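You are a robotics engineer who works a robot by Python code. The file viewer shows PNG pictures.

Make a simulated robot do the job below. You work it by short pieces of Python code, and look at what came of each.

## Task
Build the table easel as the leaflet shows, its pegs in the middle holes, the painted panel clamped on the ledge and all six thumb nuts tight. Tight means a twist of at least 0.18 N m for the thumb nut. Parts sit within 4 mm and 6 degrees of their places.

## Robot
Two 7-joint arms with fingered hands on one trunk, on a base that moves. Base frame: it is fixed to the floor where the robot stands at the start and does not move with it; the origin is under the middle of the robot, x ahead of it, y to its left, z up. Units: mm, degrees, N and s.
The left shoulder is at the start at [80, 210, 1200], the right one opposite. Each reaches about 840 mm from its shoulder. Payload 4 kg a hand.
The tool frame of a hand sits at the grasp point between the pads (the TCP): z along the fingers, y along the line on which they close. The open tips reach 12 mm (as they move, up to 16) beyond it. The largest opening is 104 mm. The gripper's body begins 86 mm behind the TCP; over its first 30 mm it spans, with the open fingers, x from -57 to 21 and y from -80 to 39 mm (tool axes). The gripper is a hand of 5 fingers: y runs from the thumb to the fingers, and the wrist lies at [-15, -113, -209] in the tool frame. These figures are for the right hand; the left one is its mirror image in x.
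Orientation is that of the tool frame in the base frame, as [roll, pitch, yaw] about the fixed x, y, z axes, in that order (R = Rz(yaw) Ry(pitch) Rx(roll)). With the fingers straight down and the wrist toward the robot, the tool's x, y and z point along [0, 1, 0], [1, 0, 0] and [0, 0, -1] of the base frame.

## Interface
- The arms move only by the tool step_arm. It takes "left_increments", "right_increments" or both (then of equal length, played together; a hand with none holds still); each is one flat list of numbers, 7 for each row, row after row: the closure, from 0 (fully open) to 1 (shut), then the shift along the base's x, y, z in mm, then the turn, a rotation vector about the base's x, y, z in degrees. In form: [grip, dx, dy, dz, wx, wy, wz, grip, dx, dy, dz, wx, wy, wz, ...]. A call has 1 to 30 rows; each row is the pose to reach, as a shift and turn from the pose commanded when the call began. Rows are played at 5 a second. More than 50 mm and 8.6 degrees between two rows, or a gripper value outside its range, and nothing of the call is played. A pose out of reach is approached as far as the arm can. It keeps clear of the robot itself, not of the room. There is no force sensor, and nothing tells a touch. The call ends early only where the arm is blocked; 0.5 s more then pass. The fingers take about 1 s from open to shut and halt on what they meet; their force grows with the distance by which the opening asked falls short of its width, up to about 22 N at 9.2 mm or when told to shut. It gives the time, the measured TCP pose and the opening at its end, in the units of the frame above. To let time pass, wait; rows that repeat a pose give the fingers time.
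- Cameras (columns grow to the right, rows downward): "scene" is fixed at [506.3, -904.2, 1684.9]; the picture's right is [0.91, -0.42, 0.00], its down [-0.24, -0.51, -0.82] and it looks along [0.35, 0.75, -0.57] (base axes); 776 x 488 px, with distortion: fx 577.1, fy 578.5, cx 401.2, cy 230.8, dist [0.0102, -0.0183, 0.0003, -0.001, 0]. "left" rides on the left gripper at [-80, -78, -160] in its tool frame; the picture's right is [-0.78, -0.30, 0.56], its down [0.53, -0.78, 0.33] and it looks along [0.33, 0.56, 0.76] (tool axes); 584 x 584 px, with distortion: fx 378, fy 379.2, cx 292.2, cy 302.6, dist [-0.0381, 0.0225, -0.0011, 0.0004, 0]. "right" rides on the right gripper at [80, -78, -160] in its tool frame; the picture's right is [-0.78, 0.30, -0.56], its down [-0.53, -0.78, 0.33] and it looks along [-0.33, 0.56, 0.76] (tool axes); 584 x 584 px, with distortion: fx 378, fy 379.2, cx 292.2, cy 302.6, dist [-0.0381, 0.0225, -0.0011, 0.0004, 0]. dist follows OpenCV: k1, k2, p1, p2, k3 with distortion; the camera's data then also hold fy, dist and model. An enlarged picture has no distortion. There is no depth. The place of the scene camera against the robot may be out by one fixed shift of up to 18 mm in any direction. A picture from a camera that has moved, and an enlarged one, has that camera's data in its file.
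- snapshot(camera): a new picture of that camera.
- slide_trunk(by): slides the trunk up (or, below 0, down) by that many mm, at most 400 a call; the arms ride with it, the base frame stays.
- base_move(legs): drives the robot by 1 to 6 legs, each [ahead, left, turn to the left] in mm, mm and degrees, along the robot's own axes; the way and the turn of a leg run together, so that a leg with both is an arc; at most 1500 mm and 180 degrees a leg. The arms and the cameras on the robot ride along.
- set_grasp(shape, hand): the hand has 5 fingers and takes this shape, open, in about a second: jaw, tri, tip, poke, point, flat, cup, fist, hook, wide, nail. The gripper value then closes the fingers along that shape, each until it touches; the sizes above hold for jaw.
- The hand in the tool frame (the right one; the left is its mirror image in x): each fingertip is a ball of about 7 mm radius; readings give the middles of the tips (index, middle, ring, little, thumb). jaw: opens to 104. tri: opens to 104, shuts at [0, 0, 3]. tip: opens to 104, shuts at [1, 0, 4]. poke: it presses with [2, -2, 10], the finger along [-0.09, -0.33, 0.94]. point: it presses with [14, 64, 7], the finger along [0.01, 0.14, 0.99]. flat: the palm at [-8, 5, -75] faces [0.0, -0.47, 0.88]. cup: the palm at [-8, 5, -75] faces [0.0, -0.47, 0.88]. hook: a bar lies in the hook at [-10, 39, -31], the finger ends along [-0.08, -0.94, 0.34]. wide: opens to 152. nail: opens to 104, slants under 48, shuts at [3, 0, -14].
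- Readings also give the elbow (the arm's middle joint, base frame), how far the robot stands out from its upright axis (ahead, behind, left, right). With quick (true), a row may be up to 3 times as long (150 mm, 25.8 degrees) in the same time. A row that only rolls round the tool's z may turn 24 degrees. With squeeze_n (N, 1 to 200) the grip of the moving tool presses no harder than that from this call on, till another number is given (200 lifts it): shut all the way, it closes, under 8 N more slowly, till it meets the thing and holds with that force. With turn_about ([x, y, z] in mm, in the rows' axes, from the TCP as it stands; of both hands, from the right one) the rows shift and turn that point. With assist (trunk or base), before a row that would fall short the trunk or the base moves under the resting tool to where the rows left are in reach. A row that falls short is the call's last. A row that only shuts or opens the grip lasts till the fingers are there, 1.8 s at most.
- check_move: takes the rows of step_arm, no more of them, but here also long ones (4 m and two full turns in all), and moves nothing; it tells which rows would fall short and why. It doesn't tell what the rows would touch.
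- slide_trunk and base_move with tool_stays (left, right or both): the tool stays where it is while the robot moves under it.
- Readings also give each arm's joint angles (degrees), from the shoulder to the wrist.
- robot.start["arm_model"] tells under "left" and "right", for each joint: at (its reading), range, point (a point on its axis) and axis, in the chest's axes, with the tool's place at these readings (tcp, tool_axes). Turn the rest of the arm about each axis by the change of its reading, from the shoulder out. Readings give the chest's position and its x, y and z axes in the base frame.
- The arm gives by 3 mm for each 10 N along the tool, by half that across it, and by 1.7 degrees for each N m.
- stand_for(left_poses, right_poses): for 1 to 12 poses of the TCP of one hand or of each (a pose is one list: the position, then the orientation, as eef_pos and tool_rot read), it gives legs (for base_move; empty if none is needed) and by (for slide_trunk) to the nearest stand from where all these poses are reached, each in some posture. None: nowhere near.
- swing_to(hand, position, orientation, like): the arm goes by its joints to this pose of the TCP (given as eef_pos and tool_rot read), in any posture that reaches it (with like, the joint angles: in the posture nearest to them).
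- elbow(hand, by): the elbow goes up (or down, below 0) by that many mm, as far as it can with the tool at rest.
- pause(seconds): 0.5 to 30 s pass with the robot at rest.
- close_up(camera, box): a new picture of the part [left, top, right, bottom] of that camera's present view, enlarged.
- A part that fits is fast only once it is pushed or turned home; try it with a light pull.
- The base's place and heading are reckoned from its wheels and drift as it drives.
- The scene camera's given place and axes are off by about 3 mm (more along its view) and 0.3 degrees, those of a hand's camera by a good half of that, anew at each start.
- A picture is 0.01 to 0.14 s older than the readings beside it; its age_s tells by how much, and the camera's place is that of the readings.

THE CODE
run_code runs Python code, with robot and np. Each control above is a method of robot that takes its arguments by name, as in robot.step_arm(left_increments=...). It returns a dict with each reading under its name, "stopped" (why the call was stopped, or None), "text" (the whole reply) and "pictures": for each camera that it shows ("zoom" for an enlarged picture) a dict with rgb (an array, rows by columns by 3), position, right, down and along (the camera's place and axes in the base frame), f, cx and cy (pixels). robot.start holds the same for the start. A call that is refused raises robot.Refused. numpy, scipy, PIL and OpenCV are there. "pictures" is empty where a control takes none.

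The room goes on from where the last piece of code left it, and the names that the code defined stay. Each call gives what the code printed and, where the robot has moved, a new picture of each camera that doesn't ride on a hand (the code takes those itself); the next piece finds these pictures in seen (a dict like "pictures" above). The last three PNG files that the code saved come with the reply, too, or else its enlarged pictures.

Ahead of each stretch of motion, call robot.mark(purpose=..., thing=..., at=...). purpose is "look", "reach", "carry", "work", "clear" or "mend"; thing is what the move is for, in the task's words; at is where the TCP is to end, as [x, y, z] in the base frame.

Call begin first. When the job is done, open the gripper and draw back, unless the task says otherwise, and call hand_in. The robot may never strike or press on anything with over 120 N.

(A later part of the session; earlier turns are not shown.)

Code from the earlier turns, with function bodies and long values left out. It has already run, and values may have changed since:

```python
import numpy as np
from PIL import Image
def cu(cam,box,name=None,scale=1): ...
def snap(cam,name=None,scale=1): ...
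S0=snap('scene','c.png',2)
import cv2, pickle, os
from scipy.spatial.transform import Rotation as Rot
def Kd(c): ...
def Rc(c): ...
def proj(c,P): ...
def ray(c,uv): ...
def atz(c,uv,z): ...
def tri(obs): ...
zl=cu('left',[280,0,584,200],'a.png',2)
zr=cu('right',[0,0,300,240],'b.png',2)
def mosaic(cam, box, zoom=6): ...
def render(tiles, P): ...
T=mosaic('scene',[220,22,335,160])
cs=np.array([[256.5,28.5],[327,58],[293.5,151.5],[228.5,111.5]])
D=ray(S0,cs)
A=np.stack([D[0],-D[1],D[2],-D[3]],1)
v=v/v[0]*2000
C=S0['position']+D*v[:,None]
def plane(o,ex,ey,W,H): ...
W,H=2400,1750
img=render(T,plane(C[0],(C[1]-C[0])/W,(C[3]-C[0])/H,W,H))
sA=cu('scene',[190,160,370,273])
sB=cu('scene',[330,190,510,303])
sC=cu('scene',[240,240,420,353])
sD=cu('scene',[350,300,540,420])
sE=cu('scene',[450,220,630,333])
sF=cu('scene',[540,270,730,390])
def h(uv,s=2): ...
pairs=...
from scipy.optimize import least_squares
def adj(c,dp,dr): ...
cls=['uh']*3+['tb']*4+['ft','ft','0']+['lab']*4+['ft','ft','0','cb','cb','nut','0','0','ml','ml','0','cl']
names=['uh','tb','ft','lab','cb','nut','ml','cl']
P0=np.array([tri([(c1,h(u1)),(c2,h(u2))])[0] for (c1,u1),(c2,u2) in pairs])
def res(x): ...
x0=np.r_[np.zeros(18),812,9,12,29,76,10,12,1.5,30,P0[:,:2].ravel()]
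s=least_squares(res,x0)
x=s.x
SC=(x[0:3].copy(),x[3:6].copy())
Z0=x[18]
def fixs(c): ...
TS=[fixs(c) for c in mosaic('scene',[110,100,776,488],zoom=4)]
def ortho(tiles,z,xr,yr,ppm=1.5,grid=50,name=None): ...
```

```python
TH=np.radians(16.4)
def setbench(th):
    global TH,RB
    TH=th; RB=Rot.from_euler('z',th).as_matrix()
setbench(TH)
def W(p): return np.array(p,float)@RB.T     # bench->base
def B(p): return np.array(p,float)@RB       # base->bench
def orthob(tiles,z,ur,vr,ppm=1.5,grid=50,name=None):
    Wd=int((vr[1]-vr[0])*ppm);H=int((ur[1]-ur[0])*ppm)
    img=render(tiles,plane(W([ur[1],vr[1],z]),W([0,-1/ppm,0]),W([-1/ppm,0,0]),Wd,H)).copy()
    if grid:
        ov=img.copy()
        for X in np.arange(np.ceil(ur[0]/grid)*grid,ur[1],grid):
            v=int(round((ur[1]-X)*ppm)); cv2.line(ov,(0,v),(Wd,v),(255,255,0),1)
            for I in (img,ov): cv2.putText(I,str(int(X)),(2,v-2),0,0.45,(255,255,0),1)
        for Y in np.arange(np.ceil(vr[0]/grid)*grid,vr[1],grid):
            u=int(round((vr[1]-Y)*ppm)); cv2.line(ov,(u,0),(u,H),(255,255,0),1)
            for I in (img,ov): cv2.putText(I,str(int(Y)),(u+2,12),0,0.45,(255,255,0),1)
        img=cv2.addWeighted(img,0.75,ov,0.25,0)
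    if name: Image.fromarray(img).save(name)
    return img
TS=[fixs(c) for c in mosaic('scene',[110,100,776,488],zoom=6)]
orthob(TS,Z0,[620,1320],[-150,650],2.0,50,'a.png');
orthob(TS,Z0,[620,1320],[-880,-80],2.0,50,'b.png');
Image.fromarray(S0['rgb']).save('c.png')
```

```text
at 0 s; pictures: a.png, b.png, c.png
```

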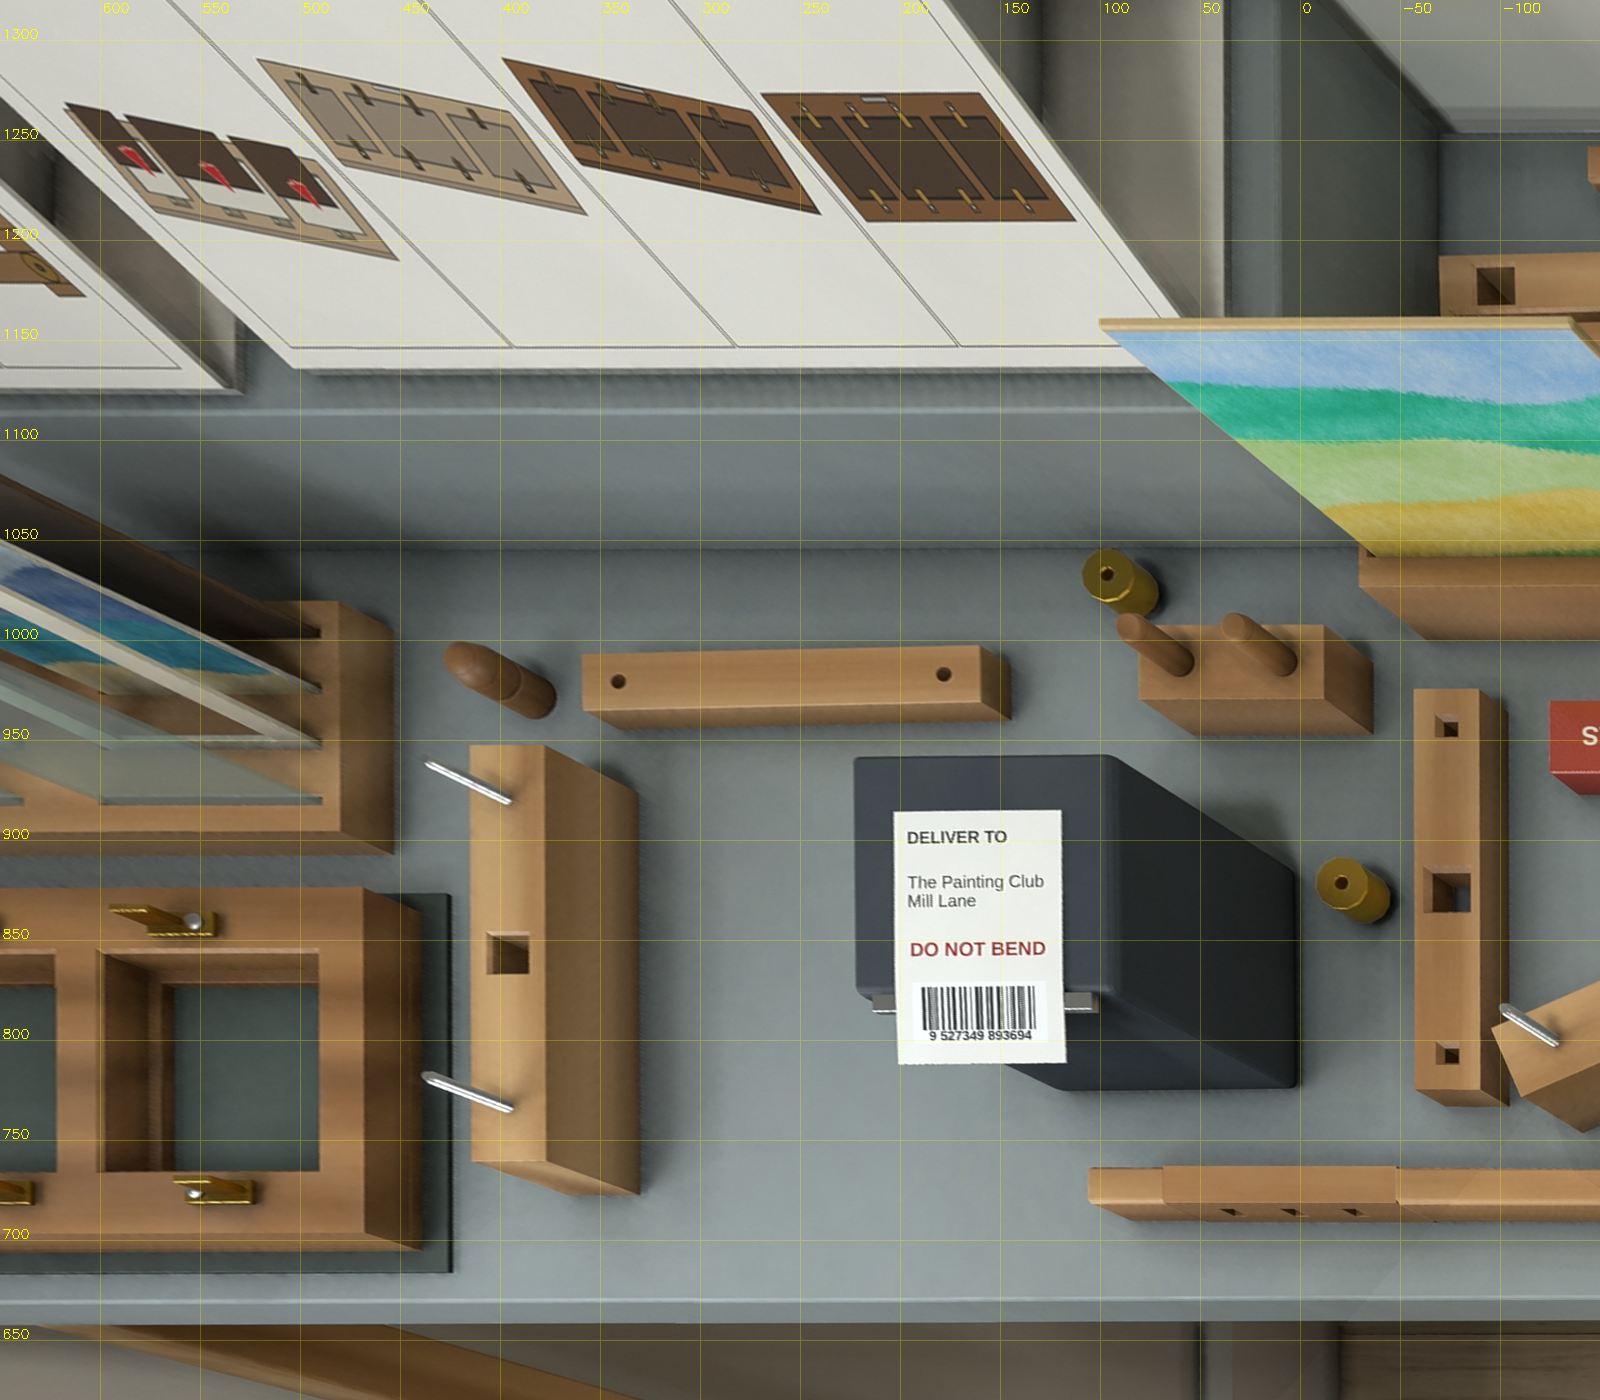

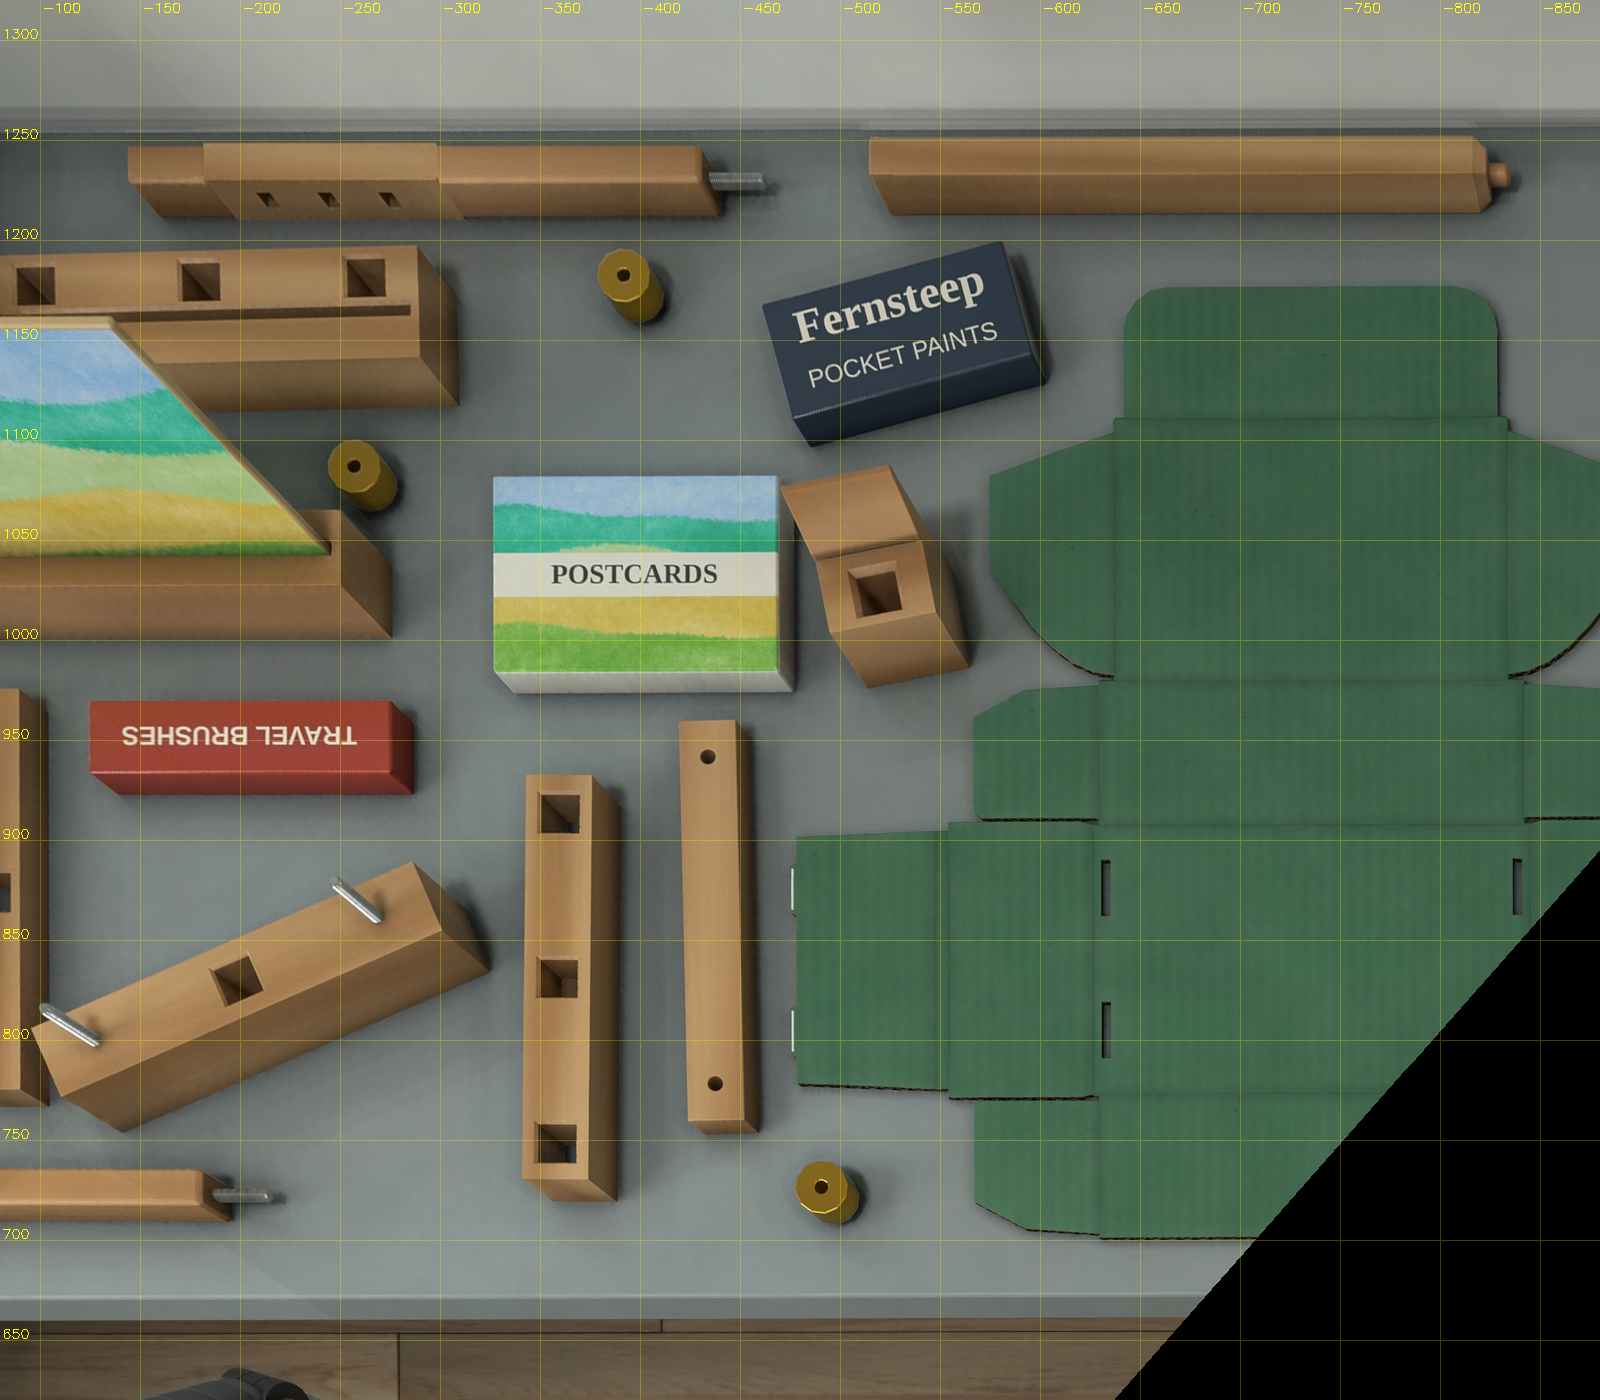

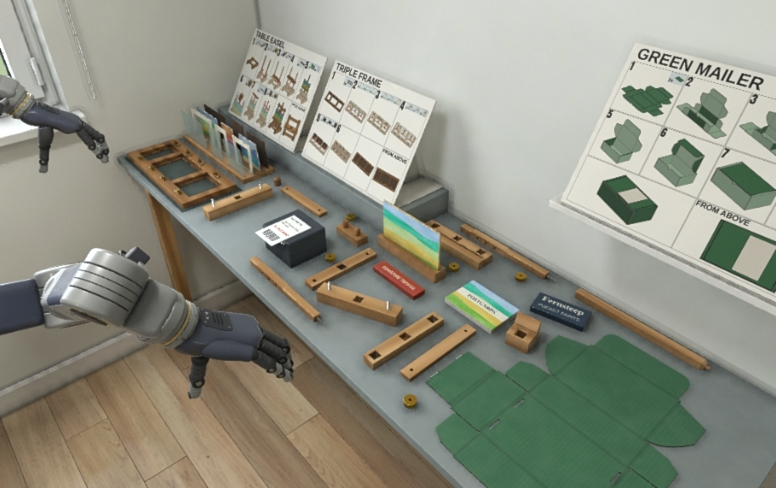

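```python
np.set_printoptions(precision=1)
fA,fB,fC,fD,fE,fF=[fixs(c) for c in (sA,sB,sC,sD,sE,sF)]
def pz(c,uv,hh,s=2): 
    return B(atz(c,h(np.array(uv,float).reshape(-1,2),s),Z0+hh))[:,:2]
def hgt(c,bot,top,h0=0,s=2):
    P=atz(c,h(bot,s),Z0+h0)[0]; d=ray(c,h(top,s))[0]; o=c['position']
    t=((P-o)[:2]@d[:2])/(d[:2]@d[:2]); return round(o[2]+t*d[2]-Z0,1)
def show(n,c,bot,top,pts):
    H=hgt(c,bot,top); Q=pz(c,pts,H); print(n,'h',H); print(Q.tolist().__repr__() if 0 else Q.round(1).tolist()); 
    if len(Q)>=4: print('  sides',[round(float(np.linalg.norm(Q[i]-Q[(i+1)%4])),1) for i in range(4)],'centre',Q[:4].mean(0))
    return H,Q
show('footA',fA,(174,526),(158,450),[(158,450),(707,240),(652,201),(107,406),(205,399),(610,244),(373,318),(428,297),(456,320),(400,342)])
print('stud',hgt(fA,(205,399),(193,336),30),hgt(fA,(610,244),(601,186),30))
show('footB',fC,(1342,750),(1341,665),[(1341,665),(1402,578),(723,365),(654,444),(770,431),(1278,593),(1004,476),(1076,497),(1038,544),(968,521)])
print('stud',hgt(fC,(770,431),(767,360),30),hgt(fC,(1278,593),(1278,521),30))
show('bar1',fA,(1117,498),(1115,470),[(1115,470),(1183,440),(844,217),(778,245),(839,249),(1114,432)])
show('bar2',fD,(489,669),(488,638),[(488,638),(1030,244),(952,190),(410,576),(502,567),(945,249)])
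show('rail',fD,(191,573),(190,517),[(190,517),(766,153),(685,91),(109,444),(147,443),(211,402),(261,449),(197,490),(393,291),(454,256),(502,297),(442,333),(623,149),(680,116),(729,155),(672,190)])
show('topbar',fC,(626,440),(623,402),[(623,402),(1181,114),(1112,68),(556,347),(616,344),(649,327),(671,347),(638,365),(821,224),(882,193),(926,232),(866,263),(1073,114),(1102,99),(1125,117),(1096,132)])
show('ledge',fB,(1276,694),(1280,627),[(1280,627),(1404,552),(881,255),(1253,531),(1299,505),(1346,535),(1299,561),(1055,414),(1096,391),(1142,419),(1099,443),(864,303),(906,284),(949,309),(907,331),(1331,584),(1319,591)])
show('holder',fB,(902,809),(905,725),[(905,725),(998,672),(411,395),(945,688),(931,694)])
print('panel top',hgt(fB,(931,694),(945,381),30))
show('pegblock',fA,(1443,751),(1441,696),[(1441,696),(1534,650),(1259,571),(1345,572),(1444,641)])
print('peg',hgt(fA,(1345,572),(1342,523),22),hgt(fA,(1444,641),(1443,592),22))
show('clamp',fD,(1446,440),(1458,352),[(1458,352),(1522,268),(1342,188),(1274,267),(1332,277),(1377,226),(1461,263),(1417,315)])
show('mast',fF,(284,222),(292,181),[(292,181),(331,147),(1347,722),(1311,756)])
show('up2',fB,(1212,404),(1213,362),[(1213,362),(1253,337),(1541,499),(1502,524)])
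show('up1',fC,(369,465),(364,416),[(364,416),(418,389),(202,196),(149,219)])
print('nuts',pz(fD,[(491,807)],15),pz(fE,[(611,478)],15),pz(fB,[(1069,653)],15),pz(fA,[(1211,828),(1385,479)],15))
print('nut dia',pz(fD,[(435,807),(548,807)],15))
```

```text
footA h 29.0
[[723.5, 331.3], [924.5, 331.7], [924.3, 367.4], [723.2, 366.7], [748.9, 349.8], [898.3, 351.0], [814.3, 360.0], [834.6, 360.2], [834.3, 340.7], [813.5, 340.2]]
  sides [201.0, 35.7, 201.1, 35.4] centre [823.9 349.3]
stud 53.7 52.6
footB h 29.1
[[834.8, -324.1], [867.7, -310.1], [787.0, -125.7], [754.4, -140.5], [780.4, -156.4], [840.3, -293.5], [815.8, -211.6], [824.8, -230.6], [806.0, -238.5], [797.9, -219.5]]
  sides [35.8, 201.3, 35.8, 200.5] centre [ 811.  -225.1]
stud 54.1 54.2
bar1 h 10.8
[[961.0, 145.0], [988.1, 145.3], [983.7, 342.7], [956.0, 341.2], [970.4, 324.9], [973.9, 164.2]]
  sides [27.1, 197.5, 27.8, 196.2] centre [972.2 243.5]
bar2 h 11.0
[[754.1, -458.8], [951.1, -454.1], [950.6, -426.5], [752.9, -431.9], [771.6, -444.5], [932.9, -440.6]]
  sides [197.1, 27.6, 197.8, 27.0] centre [ 852.1 -442.8]
rail h 19.8
[[719.8, -388.2], [916.5, -390.0], [917.2, -358.3], [719.9, -356.3], [727.2, -362.3], [747.9, -362.1], [747.1, -382.5], [726.6, -382.5], [807.9, -363.0], [828.1, -363.9], [827.5, -383.1], [807.4, -382.5], [888.9, -363.7], [909.3, -364.5], [908.5, -384.1], [887.8, -383.6]]
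  sides [196.7, 31.7, 197.3, 31.9] centre [ 818.3 -373.2]
topbar h 13.4
[[767.6, -104.3], [965.0, -103.3], [964.2, -72.1], [767.1, -72.6], [780.3, -82.4], [791.3, -82.3], [790.9, -93.5], [779.7, -93.9], [854.6, -76.1], [876.3, -75.9], [874.8, -98.8], [853.5, -98.9], [941.2, -82.3], [952.2, -82.2], [951.7, -93.6], [940.7, -93.7]]
  sides [197.3, 31.2, 197.0, 31.7] centre [866.  -88.1]
ledge h 24.1
[[1117.5, -308.8], [1171.0, -308.4], [1166.2, -95.6], [1145.7, -272.6], [1165.4, -272.8], [1164.6, -291.8], [1144.9, -291.3], [1144.9, -193.0], [1162.9, -192.7], [1162.7, -212.1], [1143.9, -212.2], [1143.3, -111.7], [1160.6, -112.7], [1160.8, -131.5], [1142.5, -131.6], [1143.6, -304.8], [1138.5, -304.7]]
  sides [53.6, 212.9, 178.2, 45.9] centre [1150.1 -246.4]
holder h 29.8
[[1001.3, -275.2], [1037.2, -275.4], [1000.3, -63.6], [1021.0, -270.8], [1016.2, -270.1]]
  sides [35.9, 215.0, 208.2, 20.3] centre [1014.9 -221.3]
panel top 135.5
pegblock h 20.4
[[954.5, -35.3], [990.6, -34.9], [953.3, 55.0], [973.0, 36.9], [973.0, -13.1]]
  sides [36.1, 97.2, 26.7, 74.5] centre [967.8   5.4]
peg 40.2 40.0
clamp h 31.0
[[986.7, -564.0], [1022.7, -556.2], [1011.2, -506.9], [975.3, -514.0], [983.7, -526.1], [1006.9, -521.9], [1012.4, -544.7], [989.3, -549.0]]
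  sides [36.8, 50.6, 36.5, 51.3] centre [ 999.  -535.3]
mast h 15.2
[[1212.6, -525.5], [1233.7, -524.1], [1234.7, -819.0], [1216.9, -818.3]]
  sides [21.2, 294.8, 17.8, 292.8] centre [1224.5 -671.7]
up2 h 15.8
[[1210.4, -197.7], [1229.9, -196.5], [1230.8, -311.1], [1212.4, -311.6]]
  sides [19.5, 114.5, 18.4, 113.9] centre [1220.9 -254.2]
up1 h 17.2
[[709.6, -67.1], [726.7, -67.1], [726.9, 46.8], [710.1, 47.4]]
  sides [17.1, 113.9, 16.8, 114.5] centre [718.3 -10. ]
nuts [[ 718.5 -498.9]] [[1166.3 -402.2]] [[1072.6 -269.7]] [[ 868.1  -37.4]
 [1019.6   77.8]]
nut dia [[ 708.9 -490.4]
 [ 728.3 -507.6]]
at 0 s; pictures: none, as the robot has not moved
```

```python
AM=robot.start['arm_model']
def rodr(a,t):
    K=np.array([[0,-a[2],a[1]],[a[2],0,-a[0]],[-a[1],a[0],0]]); return np.eye(3)+np.sin(t)*K+(1-np.cos(t))*K@K
class Arm:
    def __init__(s,side):
        m=AM[side]; s.q0=np.array(m['at']); s.rng=np.array(m['range']); s.P=np.array(m['point']); s.A=np.array(m['axis']); s.A/=np.linalg.norm(s.A,axis=1)[:,None]
        s.t=np.array(m['tcp']); s.R=np.array(m['tool_axes']).T
    def fk(s,q,full=False):
        R=np.eye(3); t=np.zeros(3); Ps=[];As=[]
        for i in range(7):
            Ps.append(R@s.P[i]+t); As.append(R@s.A[i])
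            Ri=rodr(s.A[i],np.radians(q[i]-s.q0[i]))
            t=t+R@(s.P[i]-Ri@s.P[i]); R=R@Ri
        p=R@s.t+t; Rt=R@s.R
        return (p,Rt,np.array(Ps),np.array(As)) if full else (p,Rt)
    def ik(s,p,Rt,q,it=60,center=0.02):
        q=np.array(q,float); mid=s.rng.mean(1); half=(s.rng[:,1]-s.rng[:,0])/2
        for k in range(it):
            pp,RR,Ps,As=s.fk(q,True)
            e=np.r_[p-pp,Rot.from_matrix(Rt@RR.T).as_rotvec()*200]
            J=np.r_[np.cross(As,pp-Ps).T,As.T*200]
            act=np.ones(7)
            for _ in range(3):
                Jw=J*act
                Ji=Jw.T@np.linalg.inv(Jw@Jw.T+25*np.eye(6))
                g=-((q-mid)/half)**5*center*5*act
                dq=Ji@e+(np.eye(7)-Ji@Jw)@g
                bad=((q<=s.rng[:,0]+2.01)&(dq<0))|((q>=s.rng[:,1]-2.01)&(dq>0))
                if not (bad&(act>0)).any(): break
                act[bad]=0
            dq=np.degrees(dq); n=np.abs(dq).max()
            if n>15: dq*=15/n
            q=np.clip(q+dq,s.rng[:,0]+2,s.rng[:,1]-2)
            if np.linalg.norm(e)<0.5 and k>8: break
        pp,RR=s.fk(q); err=np.linalg.norm(np.r_[p-pp,Rot.from_matrix(Rt@RR.T).as_rotvec()*200])
        return q,err
ARM={'left':Arm('left'),'right':Arm('right')}
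for sd in ARM:
    p,R_,Ps,As=ARM[sd].fk(np.zeros(7),True); print(sd,p,R_.round(2).tolist()); print(np.c_[Ps,As*100])
print(robot.start['text'][:200])
```

```text
left [  43.9  194.7 -835. ] [[-0.0, 0.8, -0.6], [1.0, 0.0, 0.0], [0.0, -0.6, -0.8]]
[[  77.2  208.8   70.5   -0.2   -0.1  100. ]
 [  77.3  208.8    0.5    0.  -100.    -0.1]
 [  77.6  209.   -89.5   -0.2   -0.1  100. ]
 [  58.   209.2 -299.6    0.  -100.    -0.1]
 [  78.2  209.3 -395.6   -0.2   -0.1  100. ]
 [  78.7  209.6 -599.5   -0.  -100.    -0.1]
 [  78.8  209.6 -669.5   -0.2   -0.1  100. ]]
right [  43.8 -195.3 -835.4] [[0.0, 0.8, -0.6], [1.0, 0.0, 0.0], [0.0, -0.6, -0.8]]
[[  77.2 -211.2   70.1    0.2    0.1 -100. ]
 [  77.3 -211.1    0.1    0.  -100.    -0.1]
 [  77.5 -211.   -89.9    0.2    0.1 -100. ]
 [  57.9 -210.9 -300.    -0.  -100.    -0.1]
 [  78.2 -210.8 -396.     0.2    0.1 -100. ]
 [  78.6 -210.6 -600.    -0.  -100.    -0.1]
 [  78.8 -210.5 -670.     0.2    0.1 -100. ]]
t: 0.0
left_eef_pos: [346.8, 392.8, 1095.2]
left_tool_rot: [-179.8, 0.0, 90.0]
left_opening: 103.9
left_shape: jaw
left_fingertips: [[-5.6, 57.7, 3.9], [10.6, 58.7, 4.4], [27.9, 60.4, -0.1], [42.8, 57
at 0 s; pictures: none, as the robot has not moved
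```

```python
RD=np.array([[0,1,0],[1,0,0],[0,0,-1.]]).T   # fingers down, wrist toward robot (bench axes)
def Rz(a): return Rot.from_euler('z',a,degrees=True).as_matrix()
def Rx(a): return Rot.from_euler('x',a,degrees=True).as_matrix()
def Ry(a): return Rot.from_euler('y',a,degrees=True).as_matrix()
def rpy(R): return Rot.from_matrix(R).as_euler('xyz',degrees=True)
def fromrpy(a): return Rot.from_euler('xyz',a,degrees=True).as_matrix()
def pose(p,R): return [float(v) for v in np.r_[W(p),rpy(RB@R)]]
for nm,kw in [('mast',dict(left_poses=[pose([1222,-780,808],RD)])),('up2',dict(left_poses=[pose([1222,-350,808],RD)])),('ledge',dict(right_poses=[pose([1143,-200,812],RD)])),
  ('far',dict(left_poses=[pose([1300,-350,808],RD)])),('far2',dict(left_poses=[pose([1400,-350,808],RD)])),('both',dict(left_poses=[pose([1222,-350,808],RD),pose([823,349,1000],Rx(-90)@RD)]))]:
    r=robot.stand_for(**kw); print(nm,r['text']); 
    if r.get('legs'): print(r['legs'], B([r['legs'][0][0],r['legs'][0][1],0]))
```

```text
code13:10: UserWarning: Gimbal lock detected. Setting third angle to zero since it is not possible to uniquely determine all angles.
  ('far',dict(left_poses=[pose([1300,-350,808],RD)])),('far2',dict(left_poses=[pose([1400,-350,808],RD)])),('both',dict(left_poses=[pose([1222,-350,808],RD),pose([823,349,1000],Rx(-90)@RD)]))]:
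mast legs: [[825.0, -375.0, 0.0]]
by: -100.0
[[825.0, -375.0, 0.0]] [ 685.6 -592.7    0. ]
up2 legs: [[675.0, -75.0, 0.0]]
by: 0.0
[[675.0, -75.0, 0.0]] [ 626.4 -262.5    0. ]
ledge legs: [[525.0, 150.0, 0.0]]
by: -100.0
[[525.0, 150.0, 0.0]] [546.   -4.3   0. ]
far legs: [[750.0, -150.0, 0.0]]
by: 0.0
[[750.0, -150.0, 0.0]] [ 677.1 -355.7    0. ]
far2 legs: [[750.0, -225.0, 0.0], [0.0, 0.0, -15.0]]
by: -100.0
[[750.0, -225.0, 0.0], [0.0, 0.0, -15.0]] [ 656.  -427.6    0. ]
both legs: None
by: None
at 0 s; pictures: scene
```

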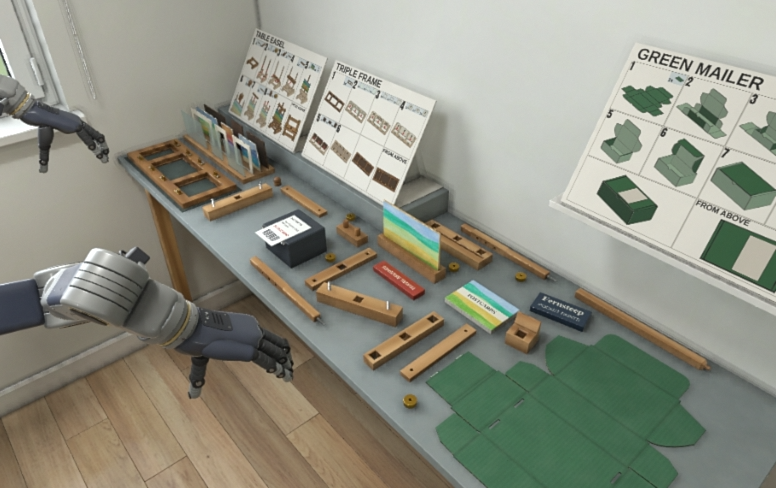

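```python
import warnings; warnings.filterwarnings('ignore')
def tochest(st,p,R):
    # st=(u,v,heading rel bench,z)
    Rh=Rz(st[2]); return Rh.T@(np.array(p,float)-np.array([st[0],st[1],st[3]])), Rh.T@R
QN={'left':np.array([-10,40,30,90,20,-60,0.]),'right':np.array([-10,40,30,90,-20,-60,0.])}
def follow(sd,st,poses,q=None):
    a=ARM[sd]; q=a.q0.copy() if q is None else q; out=[]
    for p,R in poses:
        q,e=a.ik(*tochest(st,p,R),q); out.append((q.copy(),e))
    return out
def best(sd,st,p,R,n=12,seed=0):
    a=ARM[sd]; rg=np.random.default_rng(seed); sol=[]
    for k in range(n):
        q,e=a.ik(*tochest(st,p,R),a.q0 if k==0 else rg.uniform(a.rng[:,0],a.rng[:,1])*0.7,it=80)
        if e<2: sol.append((np.minimum(q-a.rng[:,0],a.rng[:,1]-q).min(),q))
    sol.sort(key=lambda s:-s[0]); return sol
def yawrange(sd,st,p,y0):
    s=best(sd,st,p,Rz(y0)@RD,6)
    s=[x for x in s if x[1][5]<0] or s
    if not s: return None
    out=[]
    for sg in (-1,1):
        q=s[0][1]; y=y0
        while abs(y-y0)<270:
            q2,e=ARM[sd].ik(*tochest(st,p,Rz(y+sg*10)@RD),q,it=25)
            if e>2 or np.abs(q2-q).max()>40: break
            q=q2;y+=sg*10
        out.append(y)
    return out
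studs={'AF':(749,350,848),'AR':(899,351,848),'BF':(749,189,848),'BR':(899,190,848)}
for st in [(400,-30,0,1200),(400,100,0,1200),(380,270,0,1200),(400,0,20,1200),(400,100,0,1300)]:
    print(st)
    for sd,y0 in (('left',-10),('right',50)):
        print('  ',sd,{k:yawrange(sd,st,p,y0) for k,p in studs.items()})
```

```text
(400, -30, 0, 1200)
   left {'AF': [-120, 250], 'AR': [-160, 200], 'BF': [-240, 110], 'BR': [-190, 190]}
   right {'AF': [10, 100], 'AR': None, 'BF': [-70, 170], 'BR': [-30, 110]}
(400, 100, 0, 1200)
   left {'AF': [-230, 100], 'AR': [-190, 190], 'BF': [-90, 200], 'BR': [-200, 170]}
   right {'AF': [-50, 160], 'AR': [-20, 100], 'BF': [-100, 120], 'BR': [-90, 140]}
(380, 270, 0, 1200)
   left {'AF': [-130, 260], 'AR': [-170, 20], 'BF': [-180, 260], 'BR': [-130, 80]}
   right {'AF': [-100, 100], 'AR': [-80, 130], 'BF': [-220, 250], 'BR': [-160, 180]}
(400, 0, 20, 1200)
   left {'AF': [-190, 220], 'AR': [-100, 140], 'BF': [-40, 130], 'BR': [-130, 130]}
   right {'AF': [-30, 150], 'AR': [-10, 100], 'BF': [-220, 200], 'BR': [-90, 160]}
(400, 100, 0, 1300)
   left {'AF': [-230, 110], 'AR': [-170, 180], 'BF': [-250, 190], 'BR': [-170, 150]}
   right {'AF': [-30, 140], 'AR': [0, 80], 'BF': [-100, 110], 'BR': [-70, 120]}
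at 0 s; pictures: none, as the robot has not moved
```

```python
# ---- state & frames: everything below is in bench axes (u ahead, v left, z up)
ST=dict(robot.start)
ODO=np.zeros(3)   # correction du,dv,dyaw(deg) about PIV, readings -> true bench
PIV=np.array([850.,0,0])
HE={'left':np.zeros(6),'right':np.zeros(6)}  # hand-eye corrections in tool axes
def o2b(p): return Rz(ODO[2])@(B(p)-PIV)+PIV+np.r_[ODO[:2],0]
def o2bR(R): return Rz(ODO[2])@RB.T@R
def b2o(p): return W(Rz(-ODO[2])@(np.array(p,float)-PIV-np.r_[ODO[:2],0])+PIV)
def b2oR(R): return RB@Rz(-ODO[2])@R
def upd(r):
    for k,v in r.items():
        if k not in('pictures',): ST[k]=v
    if r.get('stopped'): print('STOPPED:',r['stopped'])
    return r
def tcp(sd): return o2b(ST[sd+'_eef_pos']),o2bR(fromrpy(ST[sd+'_tool_rot']))
def stand():
    x,y,hd=ST['robot x, y, heading']; p=o2b([x,y,0]); return np.array([p[0],p[1],hd-np.degrees(TH)+ODO[2],ST['chest position'][2]])
def leg_to(u,v,hd):
    s=stand(); d=Rz(-s[2])[:2,:2]@np.array([u-s[0],v-s[1]]); t=np.radians(hd-s[2])
    if abs(t)>1e-4:
        V=np.array([[np.sin(t),-(1-np.cos(t))],[1-np.cos(t),np.sin(t)]])/t; d=np.linalg.solve(V,d)
    return [float(d[0]),float(d[1]),float(np.degrees(t))]
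def mark(purpose,thing,at): robot.mark(purpose=purpose,thing=thing,at=[float(round(v,1)) for v in b2o(at)])
def status():
    for sd in('left','right'):
        p,R=tcp(sd); print(sd,p,'rot',Rot.from_matrix(R@RD.T).as_rotvec(degrees=True),'open',ST[sd+'_opening'],ST[sd+'_shape'],'q',np.round(ST[sd+'_joint angles']).astype(int).tolist(),'elb',o2b(ST[sd+'_elbow']).round().tolist())
    print('stand',stand(),'t',ST['t'])
mark('reach','second foot',[811,-225,900])
lg=leg_to(390,-30,0); print(lg)
r=upd(robot.base_move(legs=[lg])); print(r['text']); status()
```

```text
[392.7500642525177, 23.589635925421643, 16.299999999999997]
t: 3.2
left_eef_pos: [597.7, 555.9, 1094.1]
left_tool_rot: [-179.8, 0.2, 106.9]
left_opening: 103.9
left_shape: jaw
left_fingertips: [[-5.6, 57.7, 3.9], [10.6, 58.7, 4.4], [27.9, 60.4, -0.1], [42.8, 57.3, -18.9], [0.6, -58.7, 1.9]]
left_joint angles: [-89.1, -66.4, 138.6, 119.0, 78.2, -106.6, 10.5]
left_elbow: [302.5, 552.3, 1066.3]
right_eef_pos: [993.6, -76.1, 1067.2]
right_tool_rot: [-179.7, 0.0, 106.8]
right_opening: 103.7
right_shape: jaw
right_fingertips: [[6.1, 57.7, 2.9], [-11.4, 59.5, 3.9], [-28.1, 58.7, 1.3], [-43.4, 56.8, -19.3], [0.6, -59.0, 2.3]]
right_joint angles: [-18.2, 75.1, 57.5, 94.2, -40.3, -103.4, -53.2]
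right_elbow: [743.3, 78.7, 1113.2]
trunk travel left (down, up): [-575.0, 265.0]
robot x, y, heading: [378.8, 77.9, 16.7]
stands out: [619.0, 270.0, 545.0, 390.0]
chest position: [382.3, 82.0, 1200.3]
chest axes: [[0.9571, 0.2897, -0.003], [-0.2897, 0.9571, -0.001], [0.0025, 0.0018, 1.0]]
left [ 730.3  364.5 1094.1] rot [-0.2  0.2  0.5] open 103.9 jaw q [-89, -66, 139, 119, 78, -107, 10] elb [446.0, 444.0, 1066.0]
right [ 931.7 -353.5 1067.2] rot [-0.   0.3  0.4] open 103.7 jaw q [-18, 75, 58, 94, -40, -103, -53] elb [735.0, -134.0, 1113.0]
stand [ 385.4  -32.2    0.3 1200.3] t 3.2
at 3 s; pictures: scene
```

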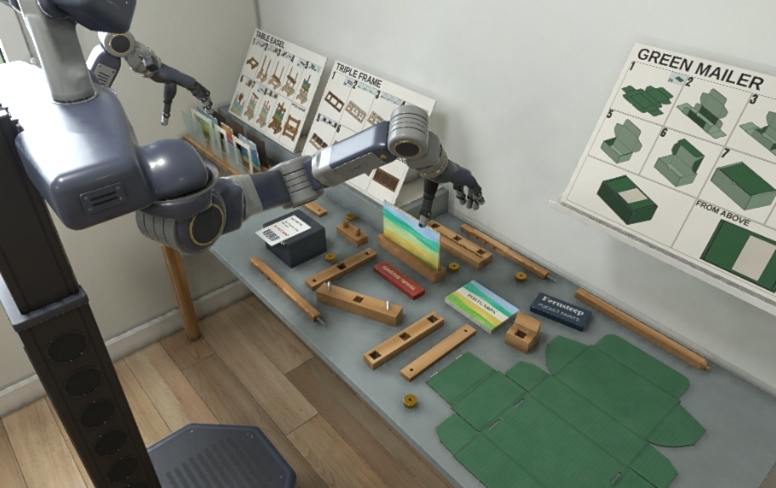

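```python
def tob(c,cam):
    # camera dict -> bench frame, with corrections; keeps raw data
    c=dict(c); c['cam']=cam
    if cam=='scene':
        c=fixs(c); c['position']=B(c['position'])
        for k in('right','down','along'): c[k]=B(c[k])
        return c
    c['rawp']=np.array(c['position'],float); c['rawR']=Rc(c)
    c['tp']=np.array(ST[cam+'_eef_pos'],float); c['tR']=fromrpy(ST[cam+'_tool_rot']); c['epoch']=EPOCH
    return recal(c)
def recal(c,he=None,odo=None):
    c=dict(c); he=HE[c['cam']] if he is None else he; odo=ODO if odo is None else odo
    tR=c['tR']; dR=tR@Rot.from_rotvec(np.radians(he[3:])).as_matrix()@tR.T
    p=c['rawp']+tR@he[:3]; M=c['rawR']@dR.T
    Q=Rz(odo[2])
    c['position']=Q@(B(p)-PIV)+PIV+np.r_[odo[:2],0]; M=M@RB@Q.T
    c['right'],c['down'],c['along']=M
    return c
EPOCH=1
def pic(cam): return tob(robot.snapshot(camera=cam)['pictures'][cam],cam)
def zoom(cam,box): return tob(robot.close_up(camera=cam,box=[float(b) for b in box])['pictures']['zoom'],cam)
def save(c,name,scale=1):
    im=Image.fromarray(c['rgb'] if isinstance(c,dict) else c)
    if scale!=1: im=im.resize((int(im.width*scale),int(im.height*scale)),Image.LANCZOS)
    im.save(name)
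Sb=pic('scene'); L1=pic('left'); R1=pic('right')
save(L1,'a.png',2); save(R1,'b.png',2); save(Sb,'c.png',2)
def atv(c,uv,v):
    D=ray(c,uv); o=c['position']; return o+D*((v-o[1])/D[:,1])[:,None]
def atu(c,uv,u):
    D=ray(c,uv); o=c['position']; return o+D*((u-o[0])/D[:,0])[:,None]
print('column front',atv(Sb,[(90,300),(150,460),(165,487)],-32+50),atv(Sb,[(20,335),(90,487)],-32-50))
print('base',atz(Sb,[(190,424),(255,428),(295,475)],200))
print('shelf',atu(Sb,[(549,200),(776,300),(636,45)],1150))
```

```text
column front [[344.4  18.  935.4]
 [337.6  18.  425. ]
 [346.3  18.  301.4]] [[218.8 -82.  997.2]
 [207.4 -82.  570.9]]
base [[ 496.5  244.   200. ]
 [ 637.5  100.1  200. ]
 [ 642.9 -112.3  200. ]]
shelf [[1150.  -453.2 1055. ]
 [1150.  -896.2 1070.5]
 [1150.  -564.3 1402.3]]
at 3 s; pictures: a.png, b.png, c.png
```

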